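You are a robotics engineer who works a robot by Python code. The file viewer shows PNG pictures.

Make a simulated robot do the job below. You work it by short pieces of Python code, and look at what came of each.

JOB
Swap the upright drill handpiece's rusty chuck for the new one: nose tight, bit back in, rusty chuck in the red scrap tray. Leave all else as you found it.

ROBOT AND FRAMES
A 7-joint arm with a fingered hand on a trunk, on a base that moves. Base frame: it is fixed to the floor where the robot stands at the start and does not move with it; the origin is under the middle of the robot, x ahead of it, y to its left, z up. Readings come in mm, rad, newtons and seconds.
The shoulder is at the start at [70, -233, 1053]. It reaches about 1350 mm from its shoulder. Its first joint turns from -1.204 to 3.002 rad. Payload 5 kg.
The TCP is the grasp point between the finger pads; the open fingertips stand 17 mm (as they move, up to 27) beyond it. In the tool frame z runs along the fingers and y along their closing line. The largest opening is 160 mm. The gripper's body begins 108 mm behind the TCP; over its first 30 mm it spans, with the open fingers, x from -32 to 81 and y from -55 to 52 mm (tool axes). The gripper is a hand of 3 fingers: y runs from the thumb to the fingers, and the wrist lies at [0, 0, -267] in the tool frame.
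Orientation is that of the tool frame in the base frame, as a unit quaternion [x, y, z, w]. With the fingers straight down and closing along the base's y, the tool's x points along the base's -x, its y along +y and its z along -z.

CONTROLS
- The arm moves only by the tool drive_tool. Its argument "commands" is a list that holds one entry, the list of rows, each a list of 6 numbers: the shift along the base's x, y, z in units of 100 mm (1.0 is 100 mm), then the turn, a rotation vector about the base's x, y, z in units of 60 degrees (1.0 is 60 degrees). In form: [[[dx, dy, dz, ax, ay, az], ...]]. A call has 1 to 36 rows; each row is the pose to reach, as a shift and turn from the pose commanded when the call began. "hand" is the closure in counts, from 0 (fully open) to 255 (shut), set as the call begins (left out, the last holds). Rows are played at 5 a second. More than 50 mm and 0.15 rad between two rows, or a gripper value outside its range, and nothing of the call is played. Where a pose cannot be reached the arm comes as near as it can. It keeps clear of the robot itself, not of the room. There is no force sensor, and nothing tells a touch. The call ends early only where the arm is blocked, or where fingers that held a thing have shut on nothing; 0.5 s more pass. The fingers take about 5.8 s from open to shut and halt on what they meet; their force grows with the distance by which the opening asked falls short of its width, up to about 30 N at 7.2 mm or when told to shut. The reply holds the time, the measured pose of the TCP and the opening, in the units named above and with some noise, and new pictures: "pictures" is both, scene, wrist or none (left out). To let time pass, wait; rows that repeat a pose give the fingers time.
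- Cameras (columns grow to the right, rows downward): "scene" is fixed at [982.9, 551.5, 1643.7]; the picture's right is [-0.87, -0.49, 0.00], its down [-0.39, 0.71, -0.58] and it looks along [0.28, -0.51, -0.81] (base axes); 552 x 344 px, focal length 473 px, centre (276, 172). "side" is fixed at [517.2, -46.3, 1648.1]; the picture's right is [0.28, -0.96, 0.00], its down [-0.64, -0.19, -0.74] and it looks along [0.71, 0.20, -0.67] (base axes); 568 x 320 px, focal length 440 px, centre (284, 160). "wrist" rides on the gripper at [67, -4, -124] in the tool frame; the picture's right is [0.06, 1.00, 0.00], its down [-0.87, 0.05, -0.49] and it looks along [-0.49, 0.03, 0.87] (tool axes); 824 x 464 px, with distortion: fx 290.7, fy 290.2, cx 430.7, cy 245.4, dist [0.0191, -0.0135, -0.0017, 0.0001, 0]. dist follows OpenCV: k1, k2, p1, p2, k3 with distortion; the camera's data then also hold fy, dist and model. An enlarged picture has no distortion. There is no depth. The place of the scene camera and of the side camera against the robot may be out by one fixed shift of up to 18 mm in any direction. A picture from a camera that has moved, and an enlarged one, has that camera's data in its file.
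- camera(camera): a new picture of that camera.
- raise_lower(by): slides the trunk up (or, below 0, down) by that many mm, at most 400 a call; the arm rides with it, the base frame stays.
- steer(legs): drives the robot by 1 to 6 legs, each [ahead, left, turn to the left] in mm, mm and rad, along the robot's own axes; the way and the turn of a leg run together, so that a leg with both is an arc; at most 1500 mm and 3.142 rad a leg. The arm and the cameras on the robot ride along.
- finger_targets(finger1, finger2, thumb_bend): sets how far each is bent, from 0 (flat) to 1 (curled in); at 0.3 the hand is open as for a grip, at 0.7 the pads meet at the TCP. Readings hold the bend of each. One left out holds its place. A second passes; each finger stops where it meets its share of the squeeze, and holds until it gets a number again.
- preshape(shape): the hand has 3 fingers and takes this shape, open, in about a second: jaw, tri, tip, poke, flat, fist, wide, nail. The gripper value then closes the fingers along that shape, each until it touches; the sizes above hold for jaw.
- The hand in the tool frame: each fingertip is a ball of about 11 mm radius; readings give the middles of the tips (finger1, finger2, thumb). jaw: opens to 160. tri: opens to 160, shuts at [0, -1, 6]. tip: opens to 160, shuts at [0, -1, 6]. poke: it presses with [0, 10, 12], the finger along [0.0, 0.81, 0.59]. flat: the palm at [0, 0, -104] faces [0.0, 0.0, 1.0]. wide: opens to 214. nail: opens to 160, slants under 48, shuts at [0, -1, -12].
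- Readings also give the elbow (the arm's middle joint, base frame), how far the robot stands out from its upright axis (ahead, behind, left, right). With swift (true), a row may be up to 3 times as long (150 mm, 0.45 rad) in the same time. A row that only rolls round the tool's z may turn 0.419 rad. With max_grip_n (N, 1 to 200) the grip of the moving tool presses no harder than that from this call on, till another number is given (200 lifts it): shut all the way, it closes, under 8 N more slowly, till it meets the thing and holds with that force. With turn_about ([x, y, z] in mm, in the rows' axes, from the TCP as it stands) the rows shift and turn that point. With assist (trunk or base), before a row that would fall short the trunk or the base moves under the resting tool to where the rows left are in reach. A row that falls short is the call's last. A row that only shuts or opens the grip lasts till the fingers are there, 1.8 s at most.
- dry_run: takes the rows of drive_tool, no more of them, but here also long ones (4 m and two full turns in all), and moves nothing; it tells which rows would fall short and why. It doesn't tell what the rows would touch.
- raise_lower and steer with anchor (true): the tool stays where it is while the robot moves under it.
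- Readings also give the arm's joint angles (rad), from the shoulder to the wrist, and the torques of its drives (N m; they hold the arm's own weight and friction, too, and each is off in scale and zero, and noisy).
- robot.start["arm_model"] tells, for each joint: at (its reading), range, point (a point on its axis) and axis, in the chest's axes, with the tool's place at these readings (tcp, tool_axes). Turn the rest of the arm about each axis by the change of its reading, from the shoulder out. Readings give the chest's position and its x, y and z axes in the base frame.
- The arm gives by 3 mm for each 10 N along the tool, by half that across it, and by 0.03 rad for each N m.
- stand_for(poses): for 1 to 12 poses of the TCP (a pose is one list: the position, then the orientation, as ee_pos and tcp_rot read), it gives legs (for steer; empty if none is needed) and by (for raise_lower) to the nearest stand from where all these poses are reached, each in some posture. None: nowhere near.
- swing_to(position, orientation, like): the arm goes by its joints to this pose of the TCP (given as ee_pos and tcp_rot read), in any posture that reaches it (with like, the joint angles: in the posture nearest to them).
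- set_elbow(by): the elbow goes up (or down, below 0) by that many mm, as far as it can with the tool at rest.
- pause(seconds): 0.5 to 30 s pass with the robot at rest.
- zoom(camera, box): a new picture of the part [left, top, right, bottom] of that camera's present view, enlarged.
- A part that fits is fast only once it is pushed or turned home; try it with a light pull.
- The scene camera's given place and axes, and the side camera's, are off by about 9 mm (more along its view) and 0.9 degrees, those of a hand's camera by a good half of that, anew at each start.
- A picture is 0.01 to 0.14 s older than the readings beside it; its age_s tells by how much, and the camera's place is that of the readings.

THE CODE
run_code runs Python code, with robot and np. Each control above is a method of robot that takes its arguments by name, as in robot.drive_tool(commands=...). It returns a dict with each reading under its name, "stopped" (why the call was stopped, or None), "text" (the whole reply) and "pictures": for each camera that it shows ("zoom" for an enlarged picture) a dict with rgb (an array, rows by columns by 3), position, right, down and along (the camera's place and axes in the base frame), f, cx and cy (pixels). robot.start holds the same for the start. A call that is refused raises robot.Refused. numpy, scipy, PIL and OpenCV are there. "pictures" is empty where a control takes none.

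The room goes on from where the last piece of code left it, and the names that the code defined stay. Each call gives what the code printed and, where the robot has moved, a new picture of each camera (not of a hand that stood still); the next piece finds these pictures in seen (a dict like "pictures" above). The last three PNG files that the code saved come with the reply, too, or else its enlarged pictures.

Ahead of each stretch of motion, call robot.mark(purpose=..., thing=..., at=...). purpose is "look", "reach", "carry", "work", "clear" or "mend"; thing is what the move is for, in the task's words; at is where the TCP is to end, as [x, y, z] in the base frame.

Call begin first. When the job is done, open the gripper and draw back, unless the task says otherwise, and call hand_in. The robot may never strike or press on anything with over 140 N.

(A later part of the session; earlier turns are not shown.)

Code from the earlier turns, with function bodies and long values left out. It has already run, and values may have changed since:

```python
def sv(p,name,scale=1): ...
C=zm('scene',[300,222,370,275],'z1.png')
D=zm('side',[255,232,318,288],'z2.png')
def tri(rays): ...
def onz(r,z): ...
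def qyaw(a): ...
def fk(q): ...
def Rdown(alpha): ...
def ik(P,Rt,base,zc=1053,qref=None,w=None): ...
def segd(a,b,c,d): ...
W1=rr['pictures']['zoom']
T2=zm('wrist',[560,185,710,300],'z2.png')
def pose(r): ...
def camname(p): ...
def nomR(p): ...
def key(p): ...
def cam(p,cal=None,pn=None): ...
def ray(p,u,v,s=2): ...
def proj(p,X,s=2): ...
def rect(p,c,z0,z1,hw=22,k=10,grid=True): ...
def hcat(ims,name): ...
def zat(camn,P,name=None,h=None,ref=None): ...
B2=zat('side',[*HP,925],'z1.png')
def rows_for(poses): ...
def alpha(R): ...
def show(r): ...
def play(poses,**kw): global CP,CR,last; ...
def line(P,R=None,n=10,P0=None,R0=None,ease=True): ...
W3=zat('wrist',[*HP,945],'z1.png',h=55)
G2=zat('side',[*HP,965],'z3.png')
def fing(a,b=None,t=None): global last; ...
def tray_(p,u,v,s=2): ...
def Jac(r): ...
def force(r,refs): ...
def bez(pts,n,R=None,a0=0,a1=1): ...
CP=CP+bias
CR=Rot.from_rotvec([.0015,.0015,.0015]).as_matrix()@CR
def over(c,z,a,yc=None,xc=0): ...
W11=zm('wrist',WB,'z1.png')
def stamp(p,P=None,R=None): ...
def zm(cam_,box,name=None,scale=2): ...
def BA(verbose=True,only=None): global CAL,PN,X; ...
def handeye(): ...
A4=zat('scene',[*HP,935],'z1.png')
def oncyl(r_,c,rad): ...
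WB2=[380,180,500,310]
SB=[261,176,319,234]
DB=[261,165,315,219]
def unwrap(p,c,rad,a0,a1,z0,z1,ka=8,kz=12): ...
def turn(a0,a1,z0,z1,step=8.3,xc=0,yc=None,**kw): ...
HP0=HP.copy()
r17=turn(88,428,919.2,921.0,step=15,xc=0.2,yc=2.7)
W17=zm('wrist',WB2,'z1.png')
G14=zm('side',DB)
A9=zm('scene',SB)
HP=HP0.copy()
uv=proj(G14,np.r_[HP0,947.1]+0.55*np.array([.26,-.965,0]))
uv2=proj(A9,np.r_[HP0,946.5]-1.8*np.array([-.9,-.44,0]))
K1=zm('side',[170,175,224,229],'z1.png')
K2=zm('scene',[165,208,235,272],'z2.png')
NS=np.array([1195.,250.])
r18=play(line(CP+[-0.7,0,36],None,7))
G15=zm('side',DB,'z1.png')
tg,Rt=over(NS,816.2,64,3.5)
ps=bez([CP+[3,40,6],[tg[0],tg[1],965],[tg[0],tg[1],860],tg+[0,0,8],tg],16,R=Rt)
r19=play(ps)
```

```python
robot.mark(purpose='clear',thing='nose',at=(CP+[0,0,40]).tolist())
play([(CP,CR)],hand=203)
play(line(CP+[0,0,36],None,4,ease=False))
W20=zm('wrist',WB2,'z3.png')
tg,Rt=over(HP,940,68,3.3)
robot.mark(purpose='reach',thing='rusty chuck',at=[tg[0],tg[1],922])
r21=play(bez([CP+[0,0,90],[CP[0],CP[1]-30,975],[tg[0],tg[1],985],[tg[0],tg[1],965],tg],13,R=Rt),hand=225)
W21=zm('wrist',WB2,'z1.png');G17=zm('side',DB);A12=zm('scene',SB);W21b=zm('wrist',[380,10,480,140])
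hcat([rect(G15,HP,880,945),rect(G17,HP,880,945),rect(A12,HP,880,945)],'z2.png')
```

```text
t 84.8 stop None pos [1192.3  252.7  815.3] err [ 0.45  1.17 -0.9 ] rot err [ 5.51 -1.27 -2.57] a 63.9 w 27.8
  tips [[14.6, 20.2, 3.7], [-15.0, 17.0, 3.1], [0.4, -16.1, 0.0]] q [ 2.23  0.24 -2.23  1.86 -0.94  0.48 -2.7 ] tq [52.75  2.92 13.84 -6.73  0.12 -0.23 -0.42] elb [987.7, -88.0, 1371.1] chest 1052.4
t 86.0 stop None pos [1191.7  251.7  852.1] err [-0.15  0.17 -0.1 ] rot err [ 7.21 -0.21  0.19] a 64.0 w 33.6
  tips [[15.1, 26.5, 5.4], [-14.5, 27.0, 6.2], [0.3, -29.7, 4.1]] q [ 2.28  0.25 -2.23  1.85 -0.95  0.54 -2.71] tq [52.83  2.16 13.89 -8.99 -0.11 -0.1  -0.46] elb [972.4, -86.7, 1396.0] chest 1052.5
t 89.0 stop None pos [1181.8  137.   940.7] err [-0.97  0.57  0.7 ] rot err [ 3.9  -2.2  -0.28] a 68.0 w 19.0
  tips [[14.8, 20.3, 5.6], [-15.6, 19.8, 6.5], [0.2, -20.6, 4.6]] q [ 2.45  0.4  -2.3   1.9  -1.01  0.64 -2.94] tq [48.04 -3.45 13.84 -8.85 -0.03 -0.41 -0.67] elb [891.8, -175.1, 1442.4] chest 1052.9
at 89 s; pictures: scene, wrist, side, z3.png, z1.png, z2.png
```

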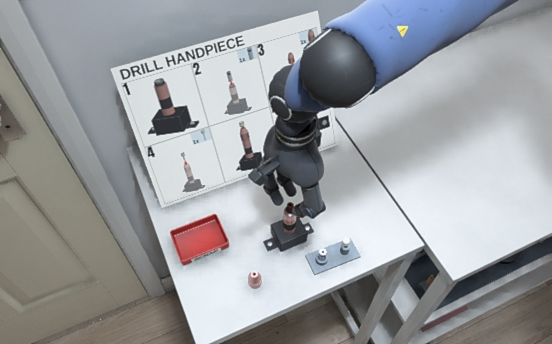

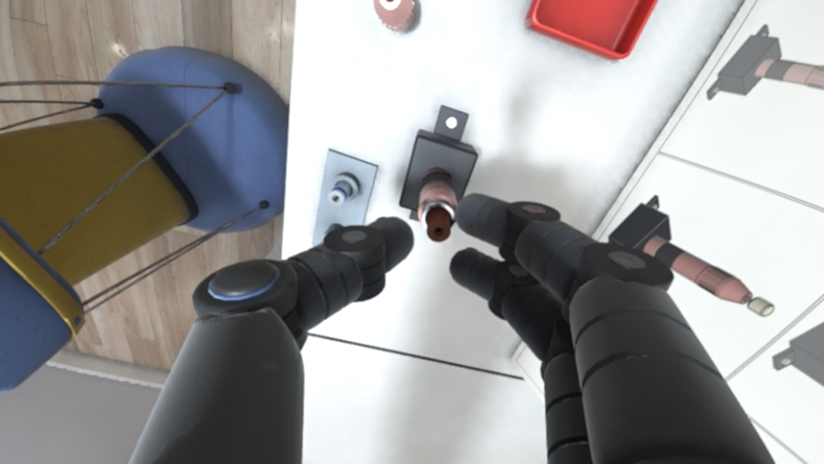

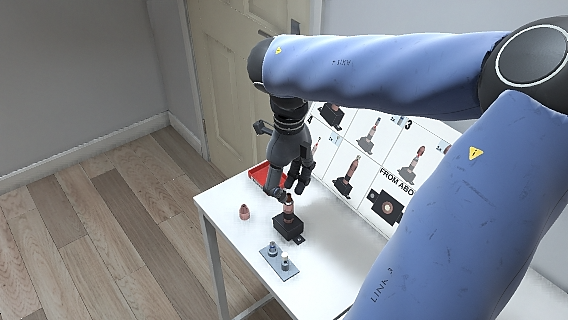

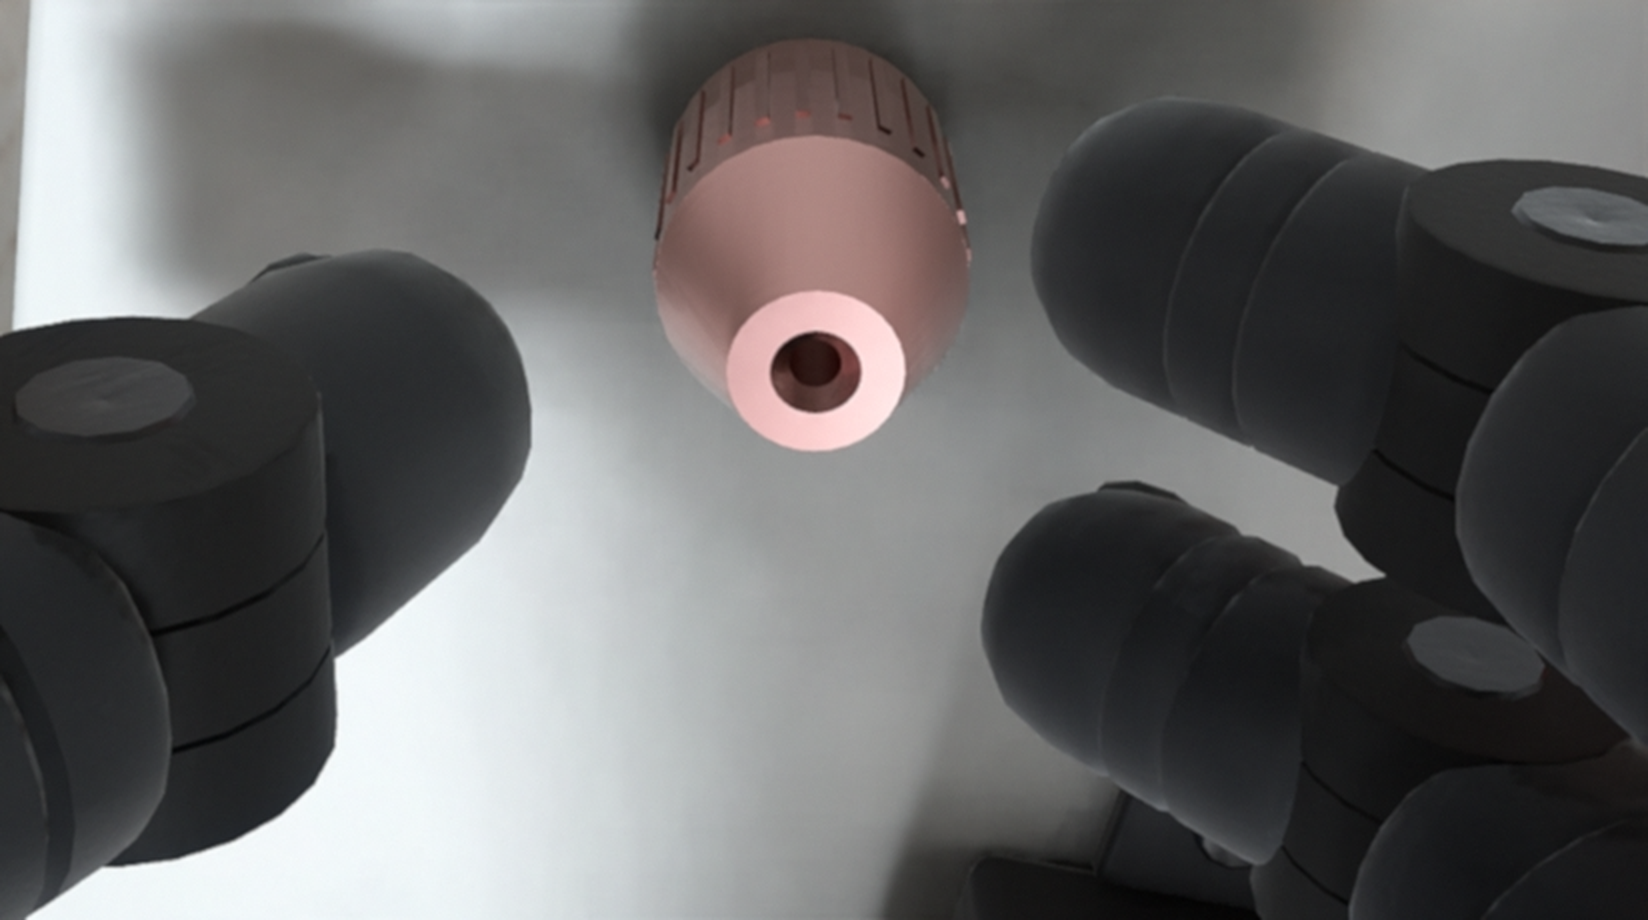

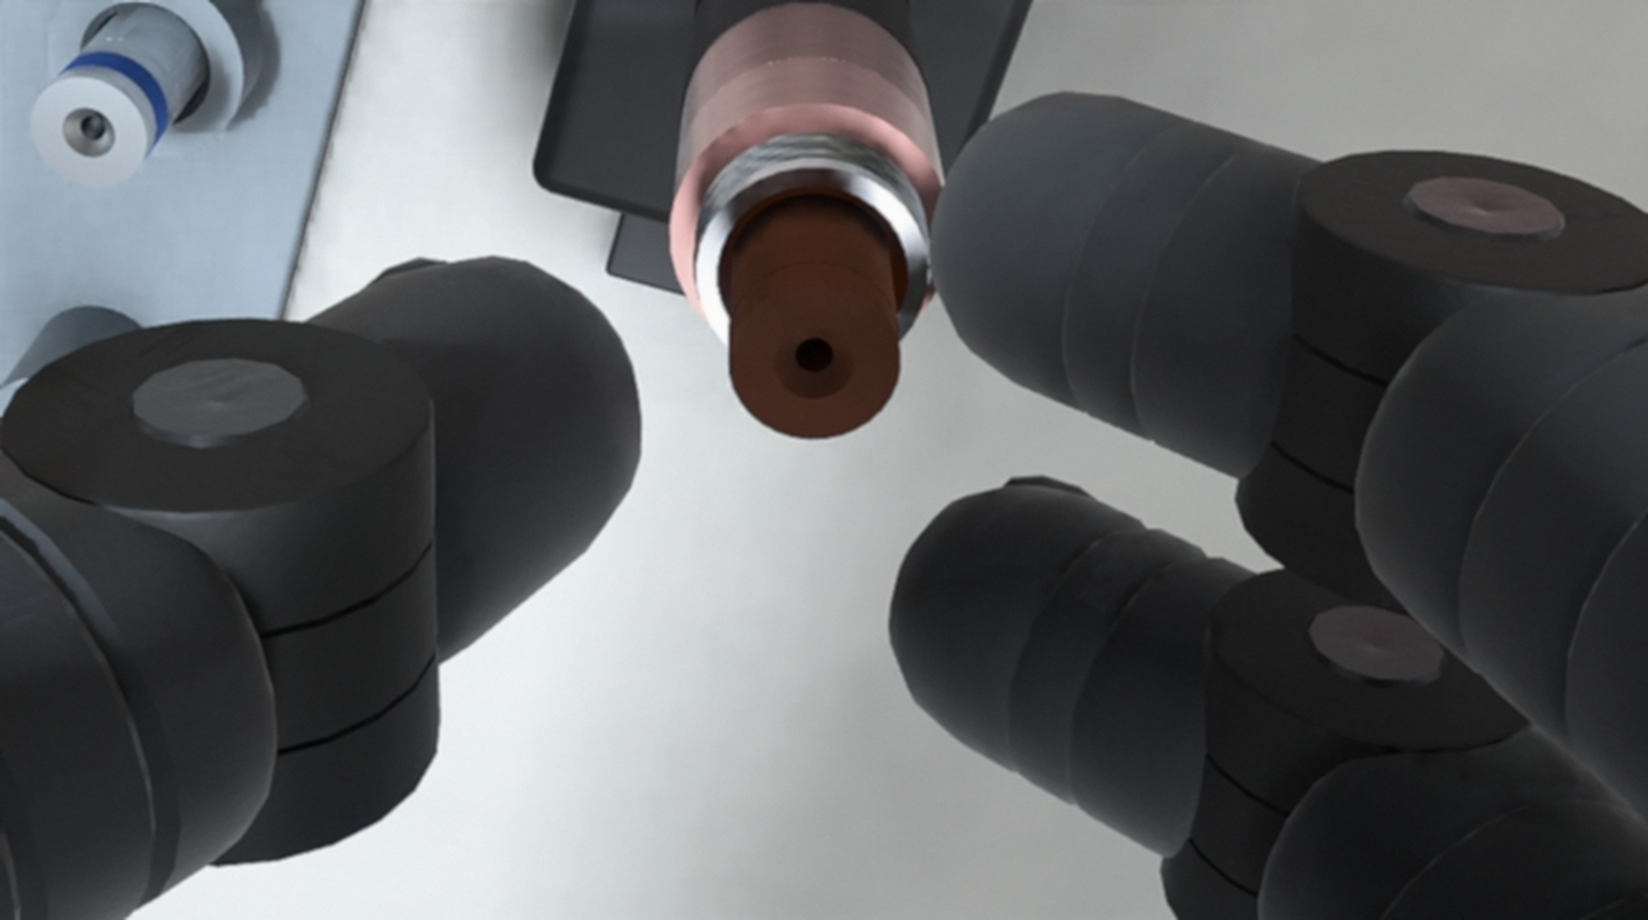

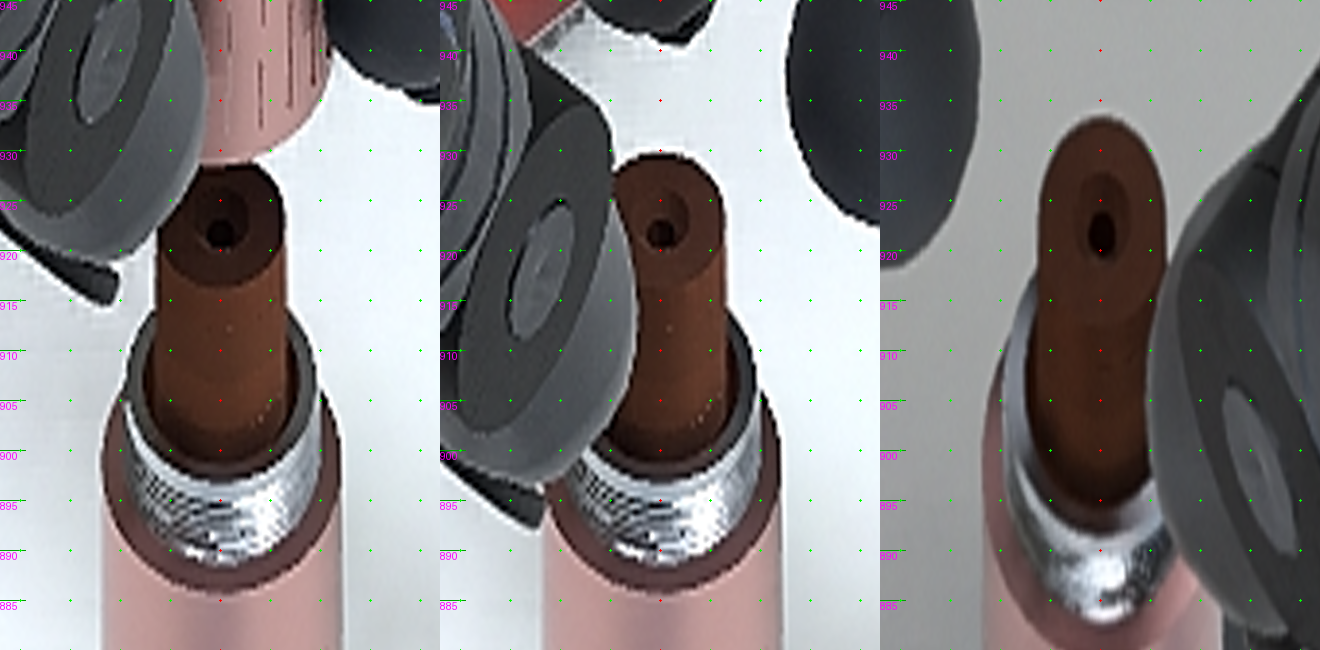

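```python
c=onz(tray_(W21,814,355),CP[2]-923.2);print('chuck in tool',c)
print('nose on table in tool',onz(tray_(W20,816,372),W20['tool'][0][2]-838.0))
dxy=CR@np.array([c[0]-0.1,c[1]-4.6,0]);print(dxy)
rfree=play(line(np.r_[CP[:2]+dxy[:2],922.5],None,5),hand=234)
r22=fing(0.703,t=0.70);print(force(r22,[rfree,r21]))
CHUCKPOSE=CP.copy()
W22=zm('wrist',WB2,'z1.png');G18=zm('side',DB,'z2.png');A13=zm('scene',SB,'z3.png')
```

```text
chuck in tool [ 1.29  2.91 16.8 ]
nose on table in tool [ 1.19  3.03 14.2 ]
[-1.12  1.73  0.  ]
t 90.3 stop None pos [1181.   138.4  923. ] err [-0.65  0.23  0.5 ] rot err [ 1.12 -1.66 -3.05] a 67.8 w 12.0
  tips [[14.8, 17.1, 6.0], [-15.1, 15.4, 6.2], [-1.4, -17.7, 4.8]] q [ 2.43  0.41 -2.3   1.92 -1.    0.61 -2.92] tq [48.12 -4.22 13.79 -8.64 -0.04 -0.19 -0.39] elb [903.4, -176.5, 1432.5] chest 1052.9
t 91.6 stop None pos [1180.9  138.1  923.1] err [-0.75 -0.07  0.6 ] rot err [ 0.    0.   -3.05] a 67.8 w 12.3
  tips [[15.3, 11.2, 5.9], [-15.1, 9.7, 6.7], [-0.3, -10.5, 5.1]] q [ 2.43  0.41 -2.3   1.92 -1.    0.61 -2.92] tq [48.57 -4.31 14.07 -8.75  0.34 -0.42 -0.75] elb [903.4, -176.5, 1432.5] chest 1052.9
  bend [0.7, 0.7, 0.7]
[ 0.56  1.1  -0.6 ]
at 92 s; pictures: scene, wrist, side, z1.png, z2.png, z3.png
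```

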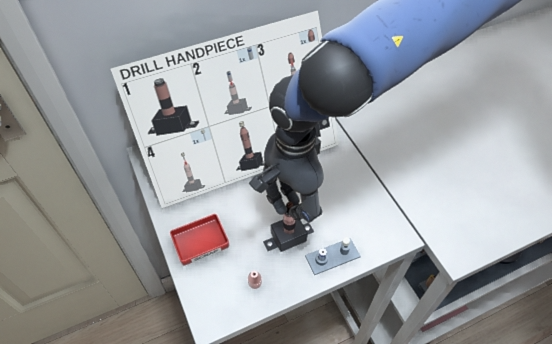

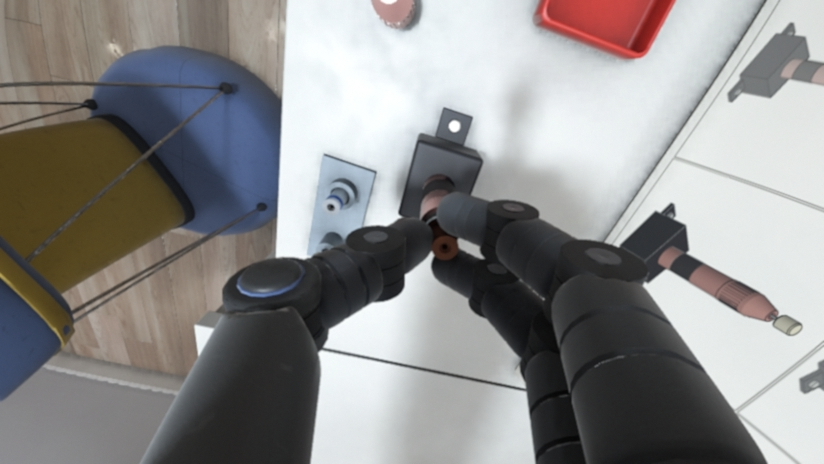

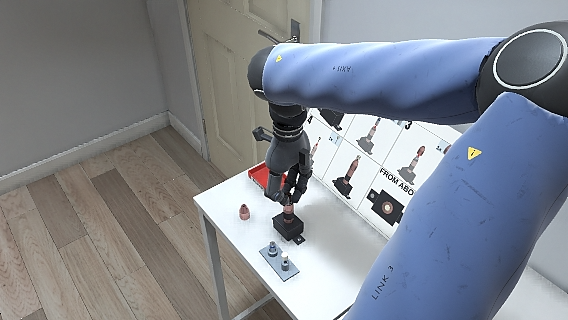

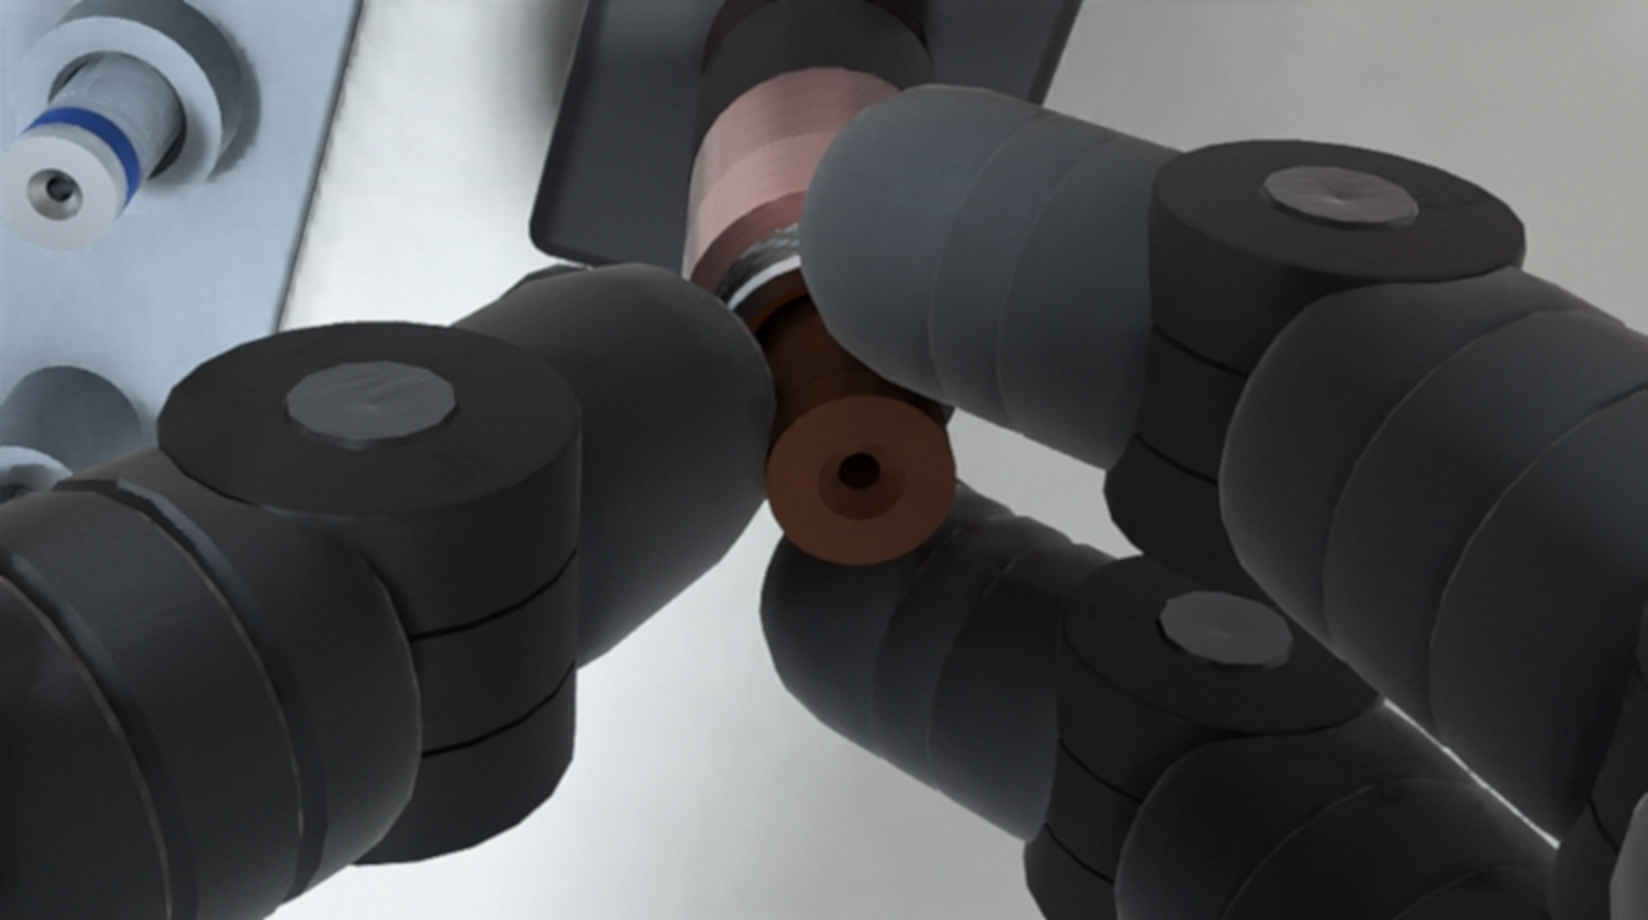

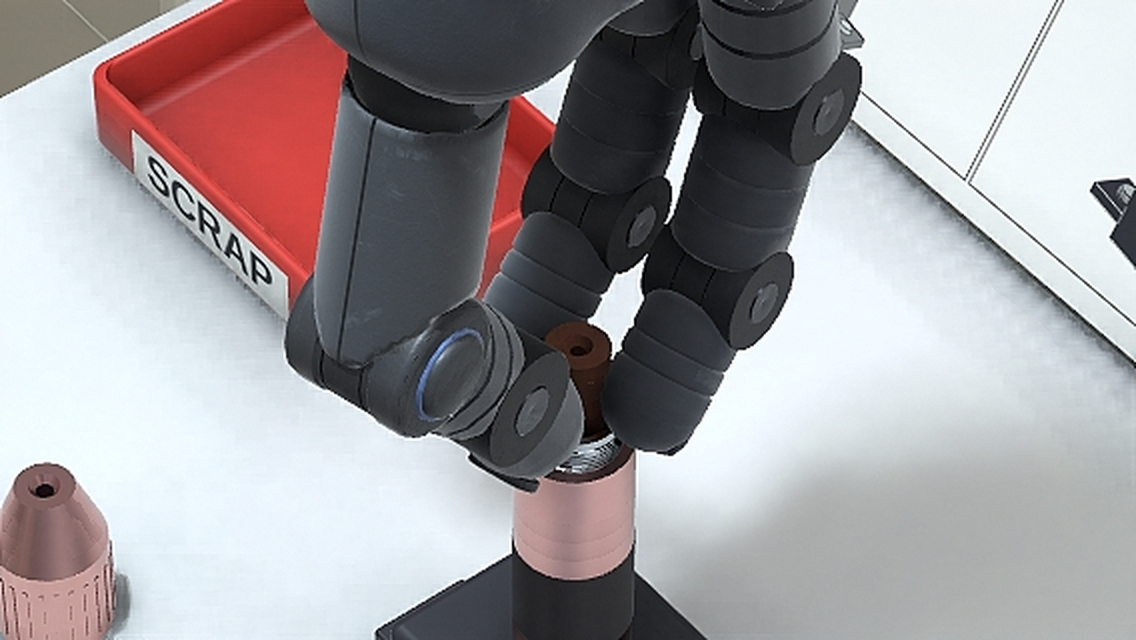

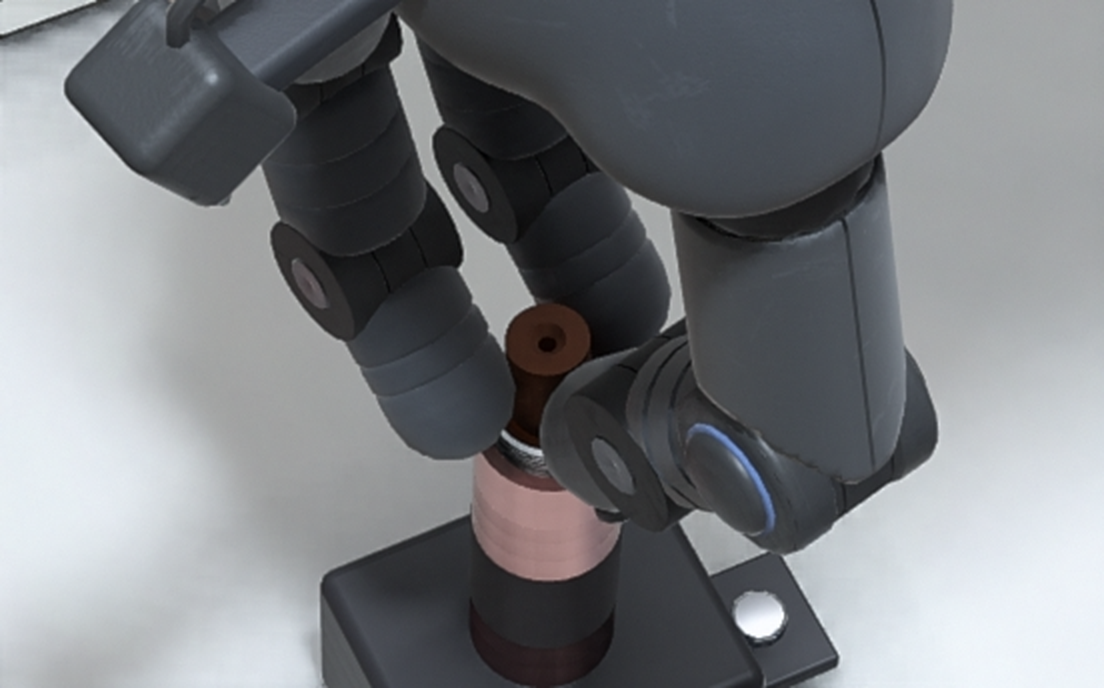

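```python
print('chuck in tool',onz(tray_(W22,861,483),-0.7),tri([ray(W22,861,483),ray(G18,579,346),ray(A13,548,339)]))
robot.mark(purpose='work',thing='rusty chuck',at=(CP+[0,0,34]).tolist())
P1=CP+CR@np.array([0,-0.8,0])+[0,0,4]
r23=play(line(P1,None,2,ease=False)+line(P1+[0,0,30],None,6,P0=P1,ease=False));print(force(r23,[rfree,r21]))
CHUCKUP=CP.copy()
W23=zm('wrist',WB2,'z1.png');G19=zm('side',DB,'z2.png');A14=zm('scene',SB,'z3.png')
```

```text
chuck in tool [ 0.53  5.87 -0.7 ] (array([1187.31,  135.22,  922.75]), array([0.88, 0.49, 0.52]))
t 93.6 stop None pos [1180.4  139.4  958.3] err [-0.51  0.93  1.8 ] rot err [ 2.78 -0.54 -3.05] a 67.8 w 11.9
  tips [[15.3, 11.2, 5.9], [-14.5, 10.4, 5.4], [-0.3, -10.5, 5.1]] q [ 2.47  0.4  -2.3   1.9  -1.02  0.67 -2.94] tq [46.26 -2.68 13.02 -9.09  0.06 -0.34 -0.52] elb [886.5, -172.5, 1451.8] chest 1052.6
[ 0.5   0.12 -0.82]
at 94 s; pictures: scene, wrist, side, z1.png, z2.png, z3.png
```

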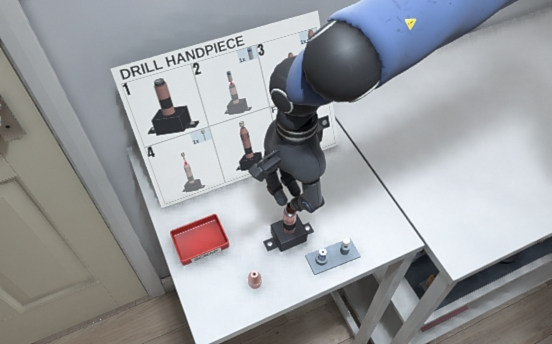

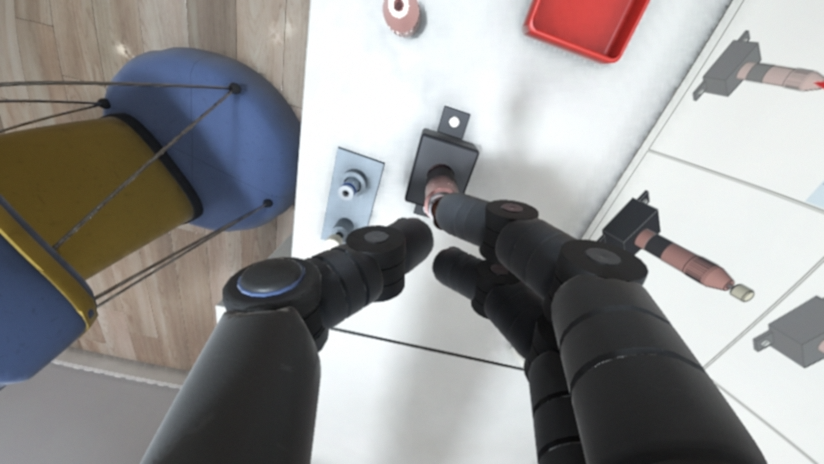

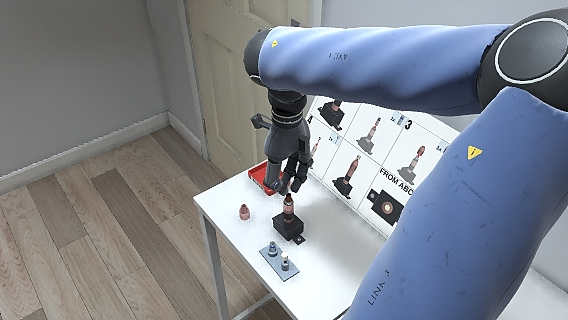

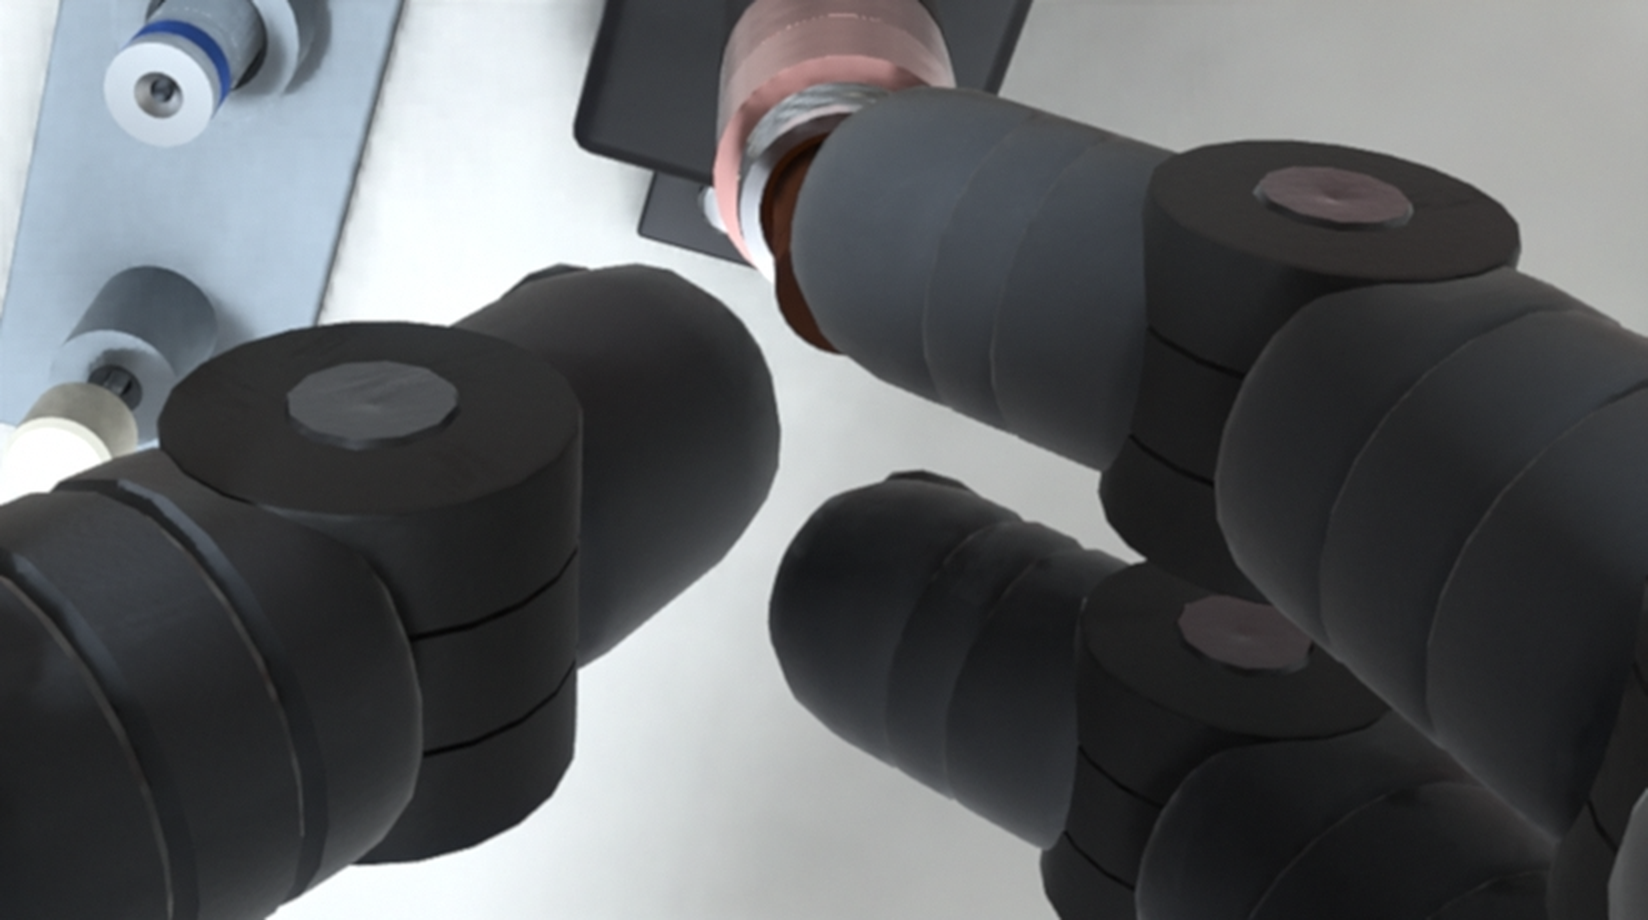

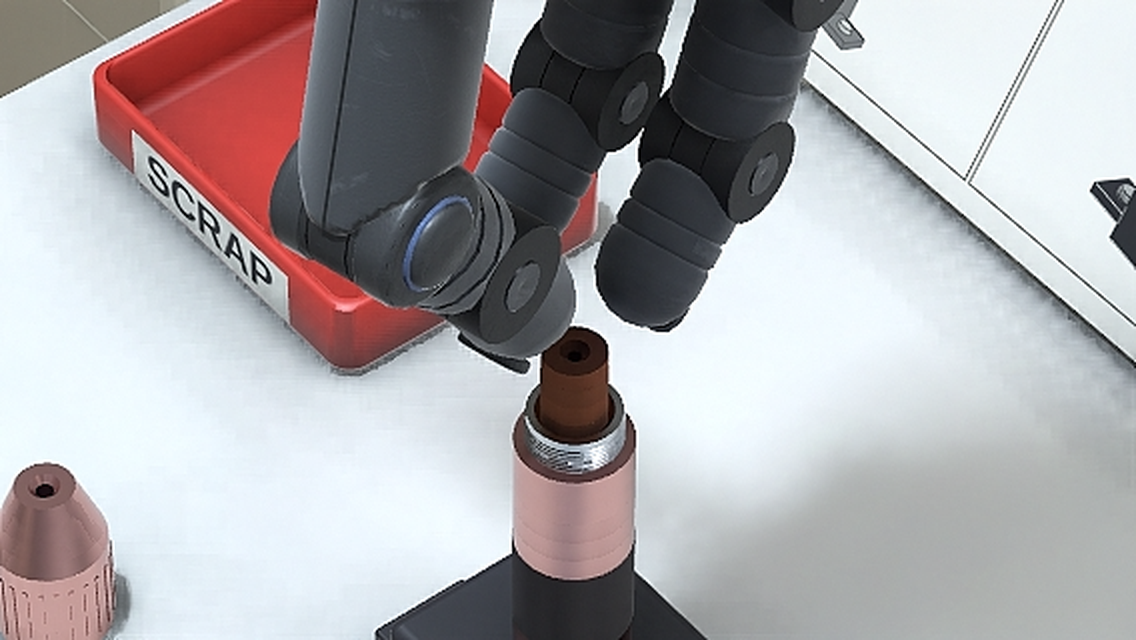

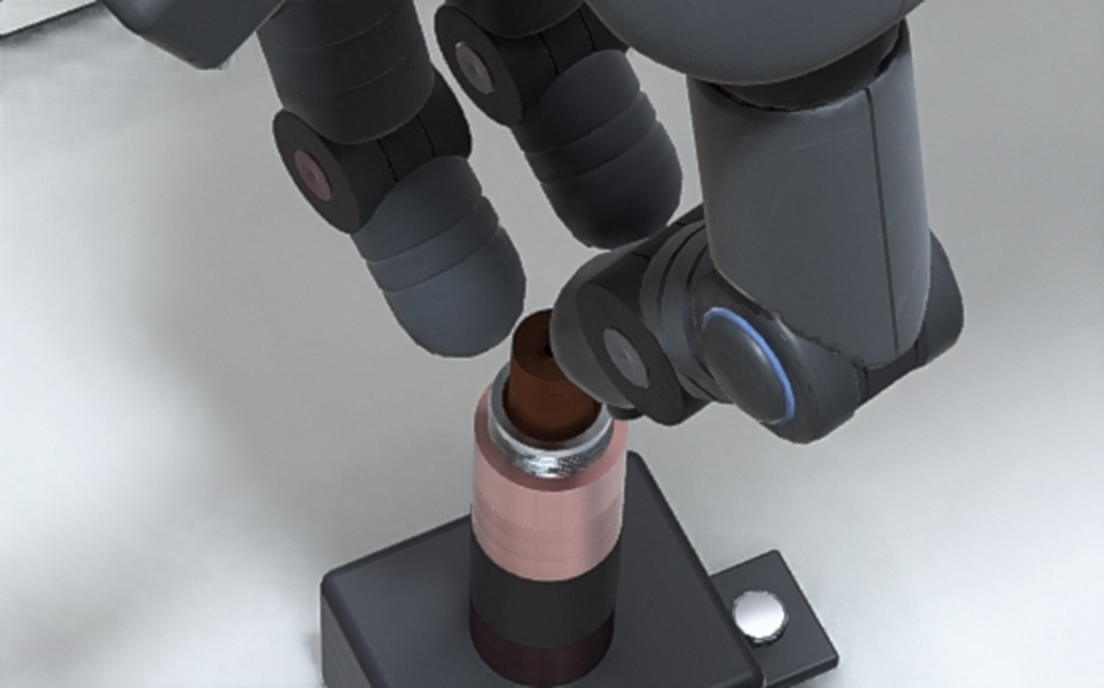

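```python
robot.mark(purpose='mend',thing='rusty chuck',at=[CP[0],CP[1],920.5])
P1=np.r_[CP[:2],920.5]+CR@np.array([0.3,0,0])
rfree=play(line(P1,None,7),hand=234)
r24=fing(0.716,t=0.702);print(force(r24,[rfree,r21]))
CHUCKPOSE=CP.copy()
W24=zm('wrist',WB2,'z1.png')
robot.mark(purpose='work',thing='rusty chuck',at=(CP+[0,0,34]).tolist())
r25=play(line(CP+[0,0,5],None,3));print(force(r25,[rfree,r21]))
W25=zm('wrist',WB2,'z2.png');G20=zm('side',DB,'z3.png')
```

```text
t 95.4 stop None pos [1181.3  138.6  921. ] err [ 0.28 -0.15  0.5 ] rot err [ 2.78 -0.54 -3.05] a 67.8 w 13.0
  tips [[14.8, 16.9, 6.6], [-15.3, 16.5, 5.8], [-0.3, -17.5, 5.1]] q [ 2.43  0.4  -2.3   1.92 -1.    0.61 -2.92] tq [47.89 -3.85 14.09 -8.85  0.01 -0.13 -0.74] elb [905.9, -174.6, 1433.1] chest 1052.6
t 96.7 stop None pos [1182.3  136.5  921.6] err [ 1.28 -2.25  1.1 ] rot err [ 0.58 -4.43 -3.05] a 67.8 w 10.3
  tips [[14.9, 8.1, 4.8], [-14.0, 8.9, 5.4], [0.3, -11.8, 5.2]] q [ 2.43  0.4  -2.31  1.92 -1.    0.61 -2.92] tq [46.36 -6.37 18.1  -6.52  1.54  0.97 -0.47] elb [900.7, -174.8, 1433.4] chest 1053.1
  bend [0.71, 0.7, 0.7]
[-3.94  5.84 -0.56]
t 97.8 stop None pos [1180.3  137.5  925.3] err [-0.72 -1.25 -0.2 ] rot err [ 0.    0.   -3.05] a 67.8 w 11.1
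  tips [[14.9, 8.1, 4.8], [-14.3, 11.2, 5.3], [0.1, -12.9, 5.0]] q [ 2.43  0.4  -2.3   1.92 -1.    0.62 -2.92] tq [48.21 -6.3  18.12 -9.26  1.18  0.   -0.45] elb [900.8, -172.8, 1436.3] chest 1053.2
[-0.5   4.2   2.28]
at 98 s; pictures: scene, wrist, side, z1.png, z2.png, z3.png
```

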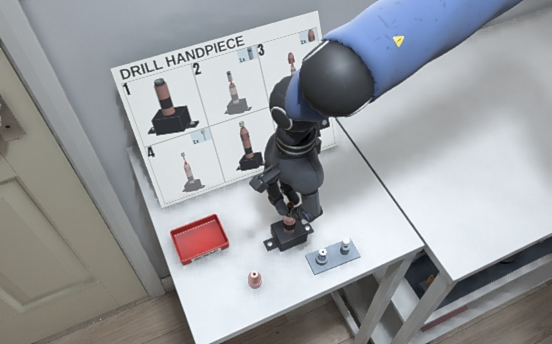

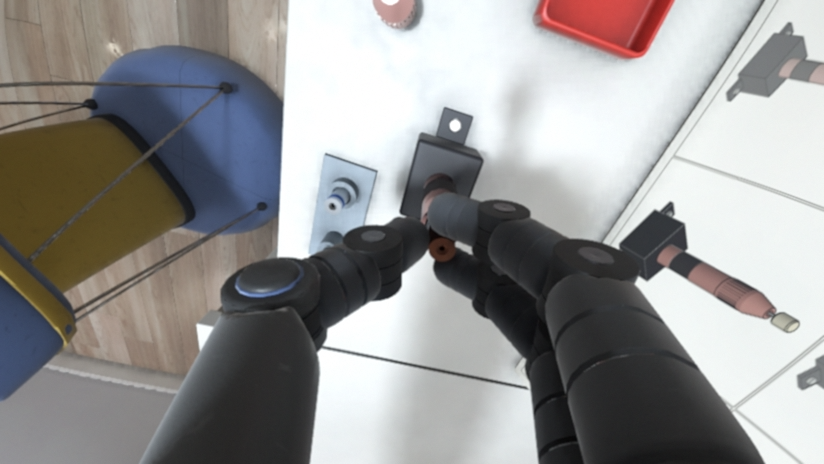

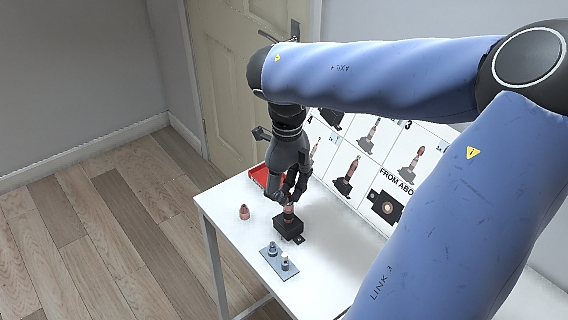

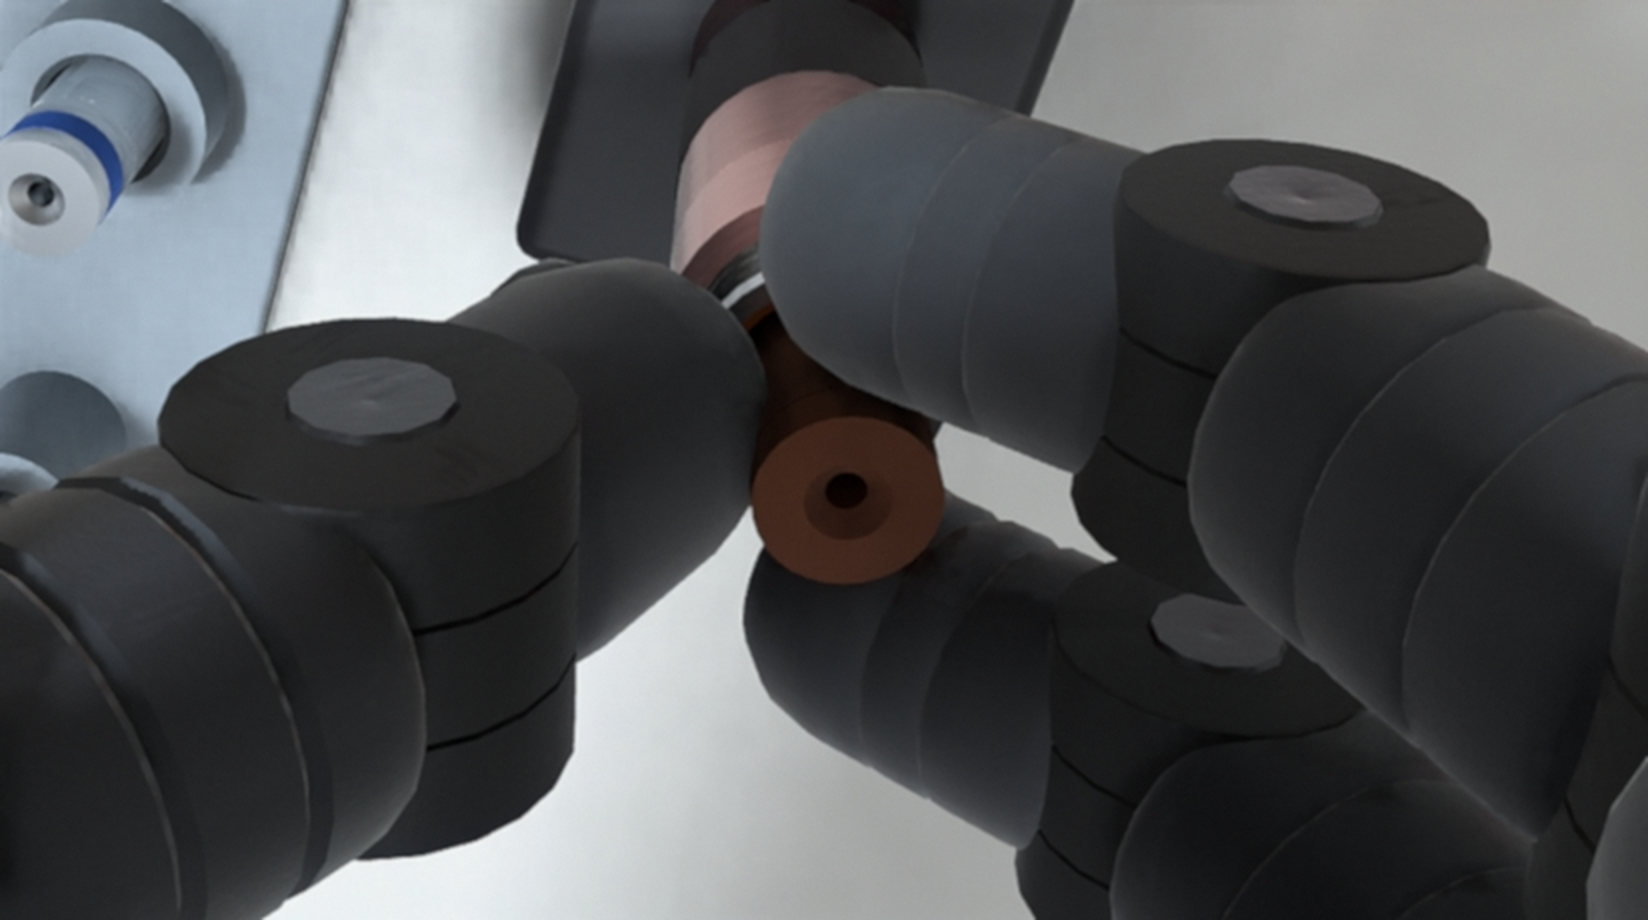

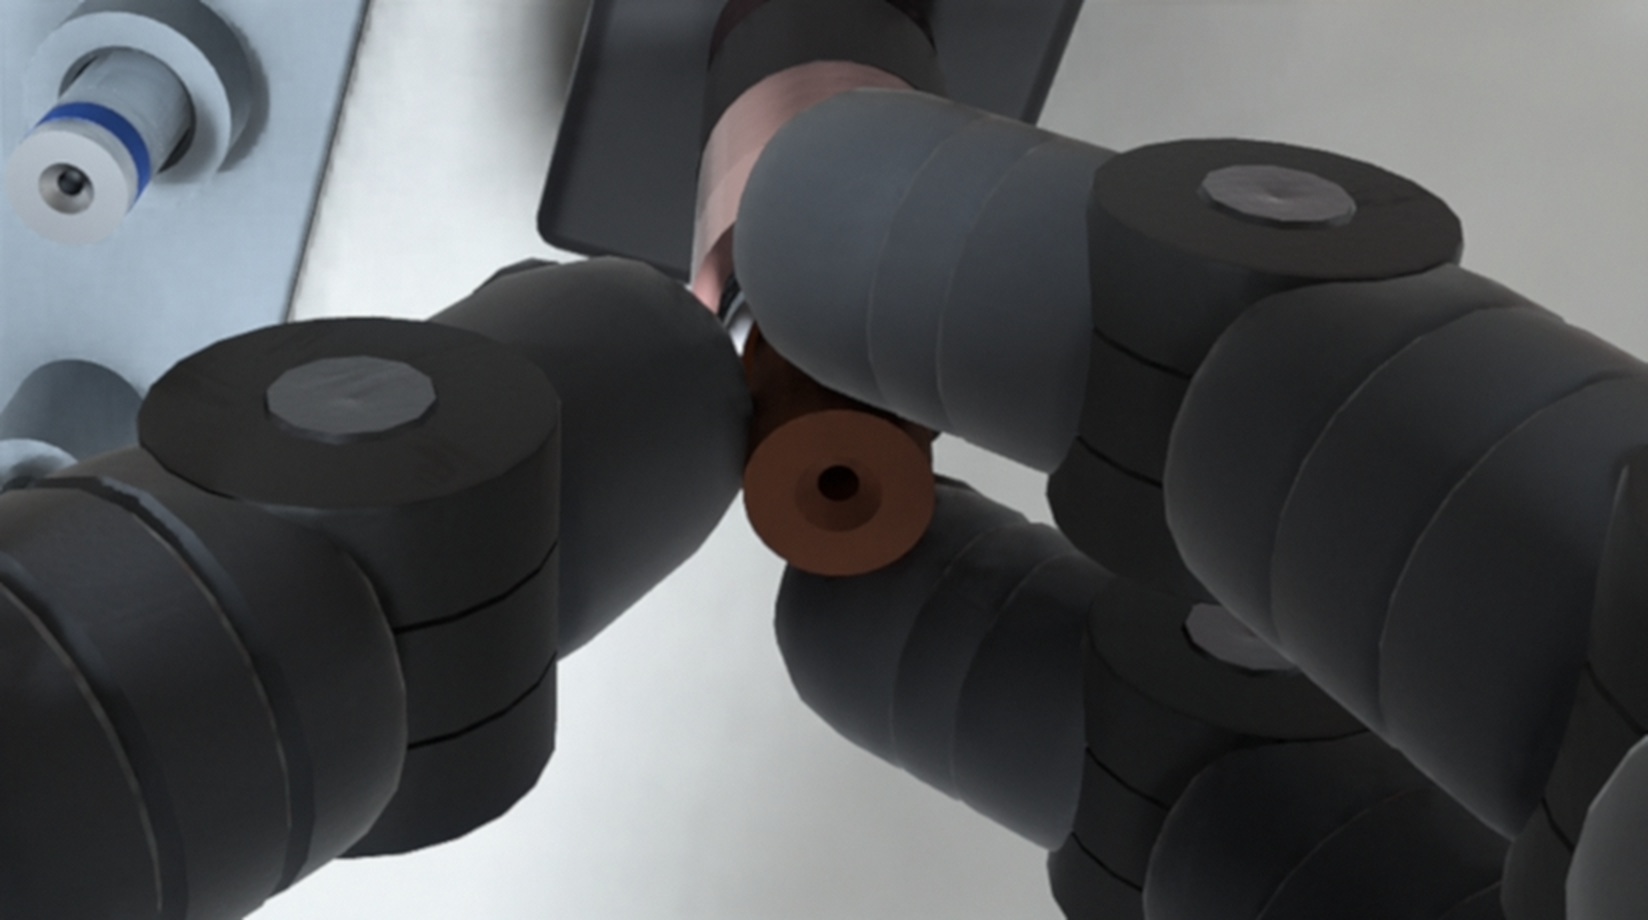

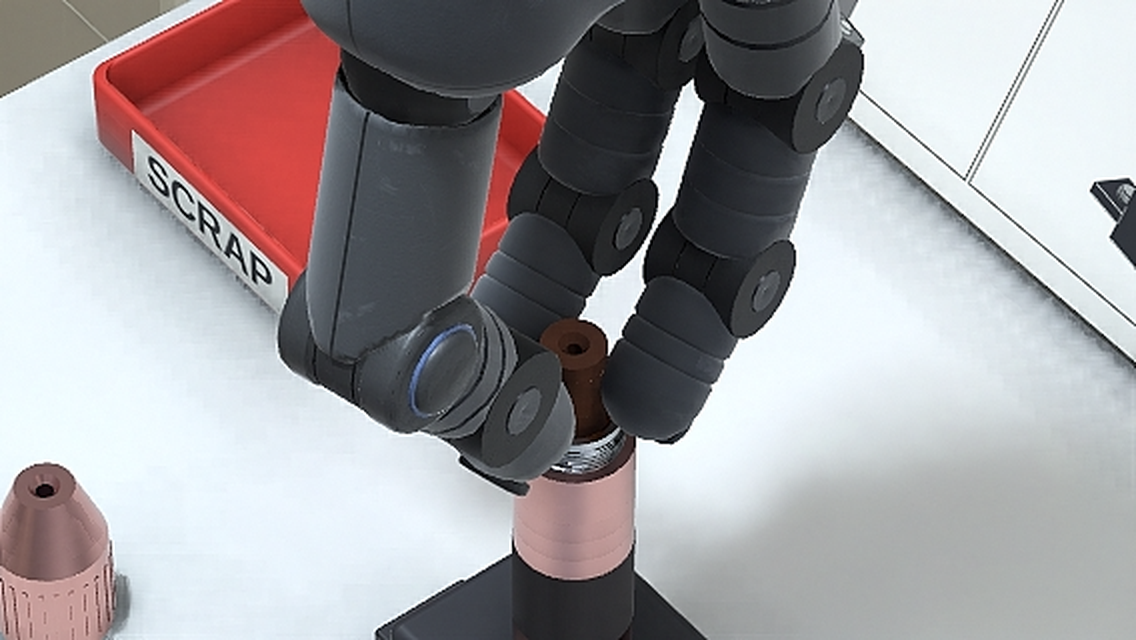

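```python
A15=zm('scene',SB)
print(tri([ray(W25,839,495),ray(G20,574,345)]),CP)
r26=play(line(CP+[0.6,-1.0,10],None,4));print(force(r26,[rfree,r21]))
W26=zm('wrist',WB2,'z1.png');G21=zm('side',DB,'z2.png');A16=zm('scene',SB,'z3.png')
```

```text
(array([1185.08,  135.64,  925.26]), array([0.48, 0.48])) [1181.02  138.75  925.5 ]
t 99.3 stop None pos [1182.2  137.5  934.4] err [ 0.58 -0.25 -1.1 ] rot err [ 1.12 -1.66 -3.05] a 67.8 w 9.0
  tips [[14.8, 7.3, 4.0], [-14.6, 15.5, 8.1], [-0.2, -11.9, 4.5]] q [ 2.44  0.4  -2.3   1.91 -1.01  0.64 -2.93] tq [47.95 -4.03 14.98 -9.59 -0.04 -0.21 -0.6 ] elb [899.2, -175.8, 1441.5] chest 1052.3
[-0.14  0.02  2.06]
at 99 s; pictures: scene, wrist, side, z1.png, z2.png, z3.png
```

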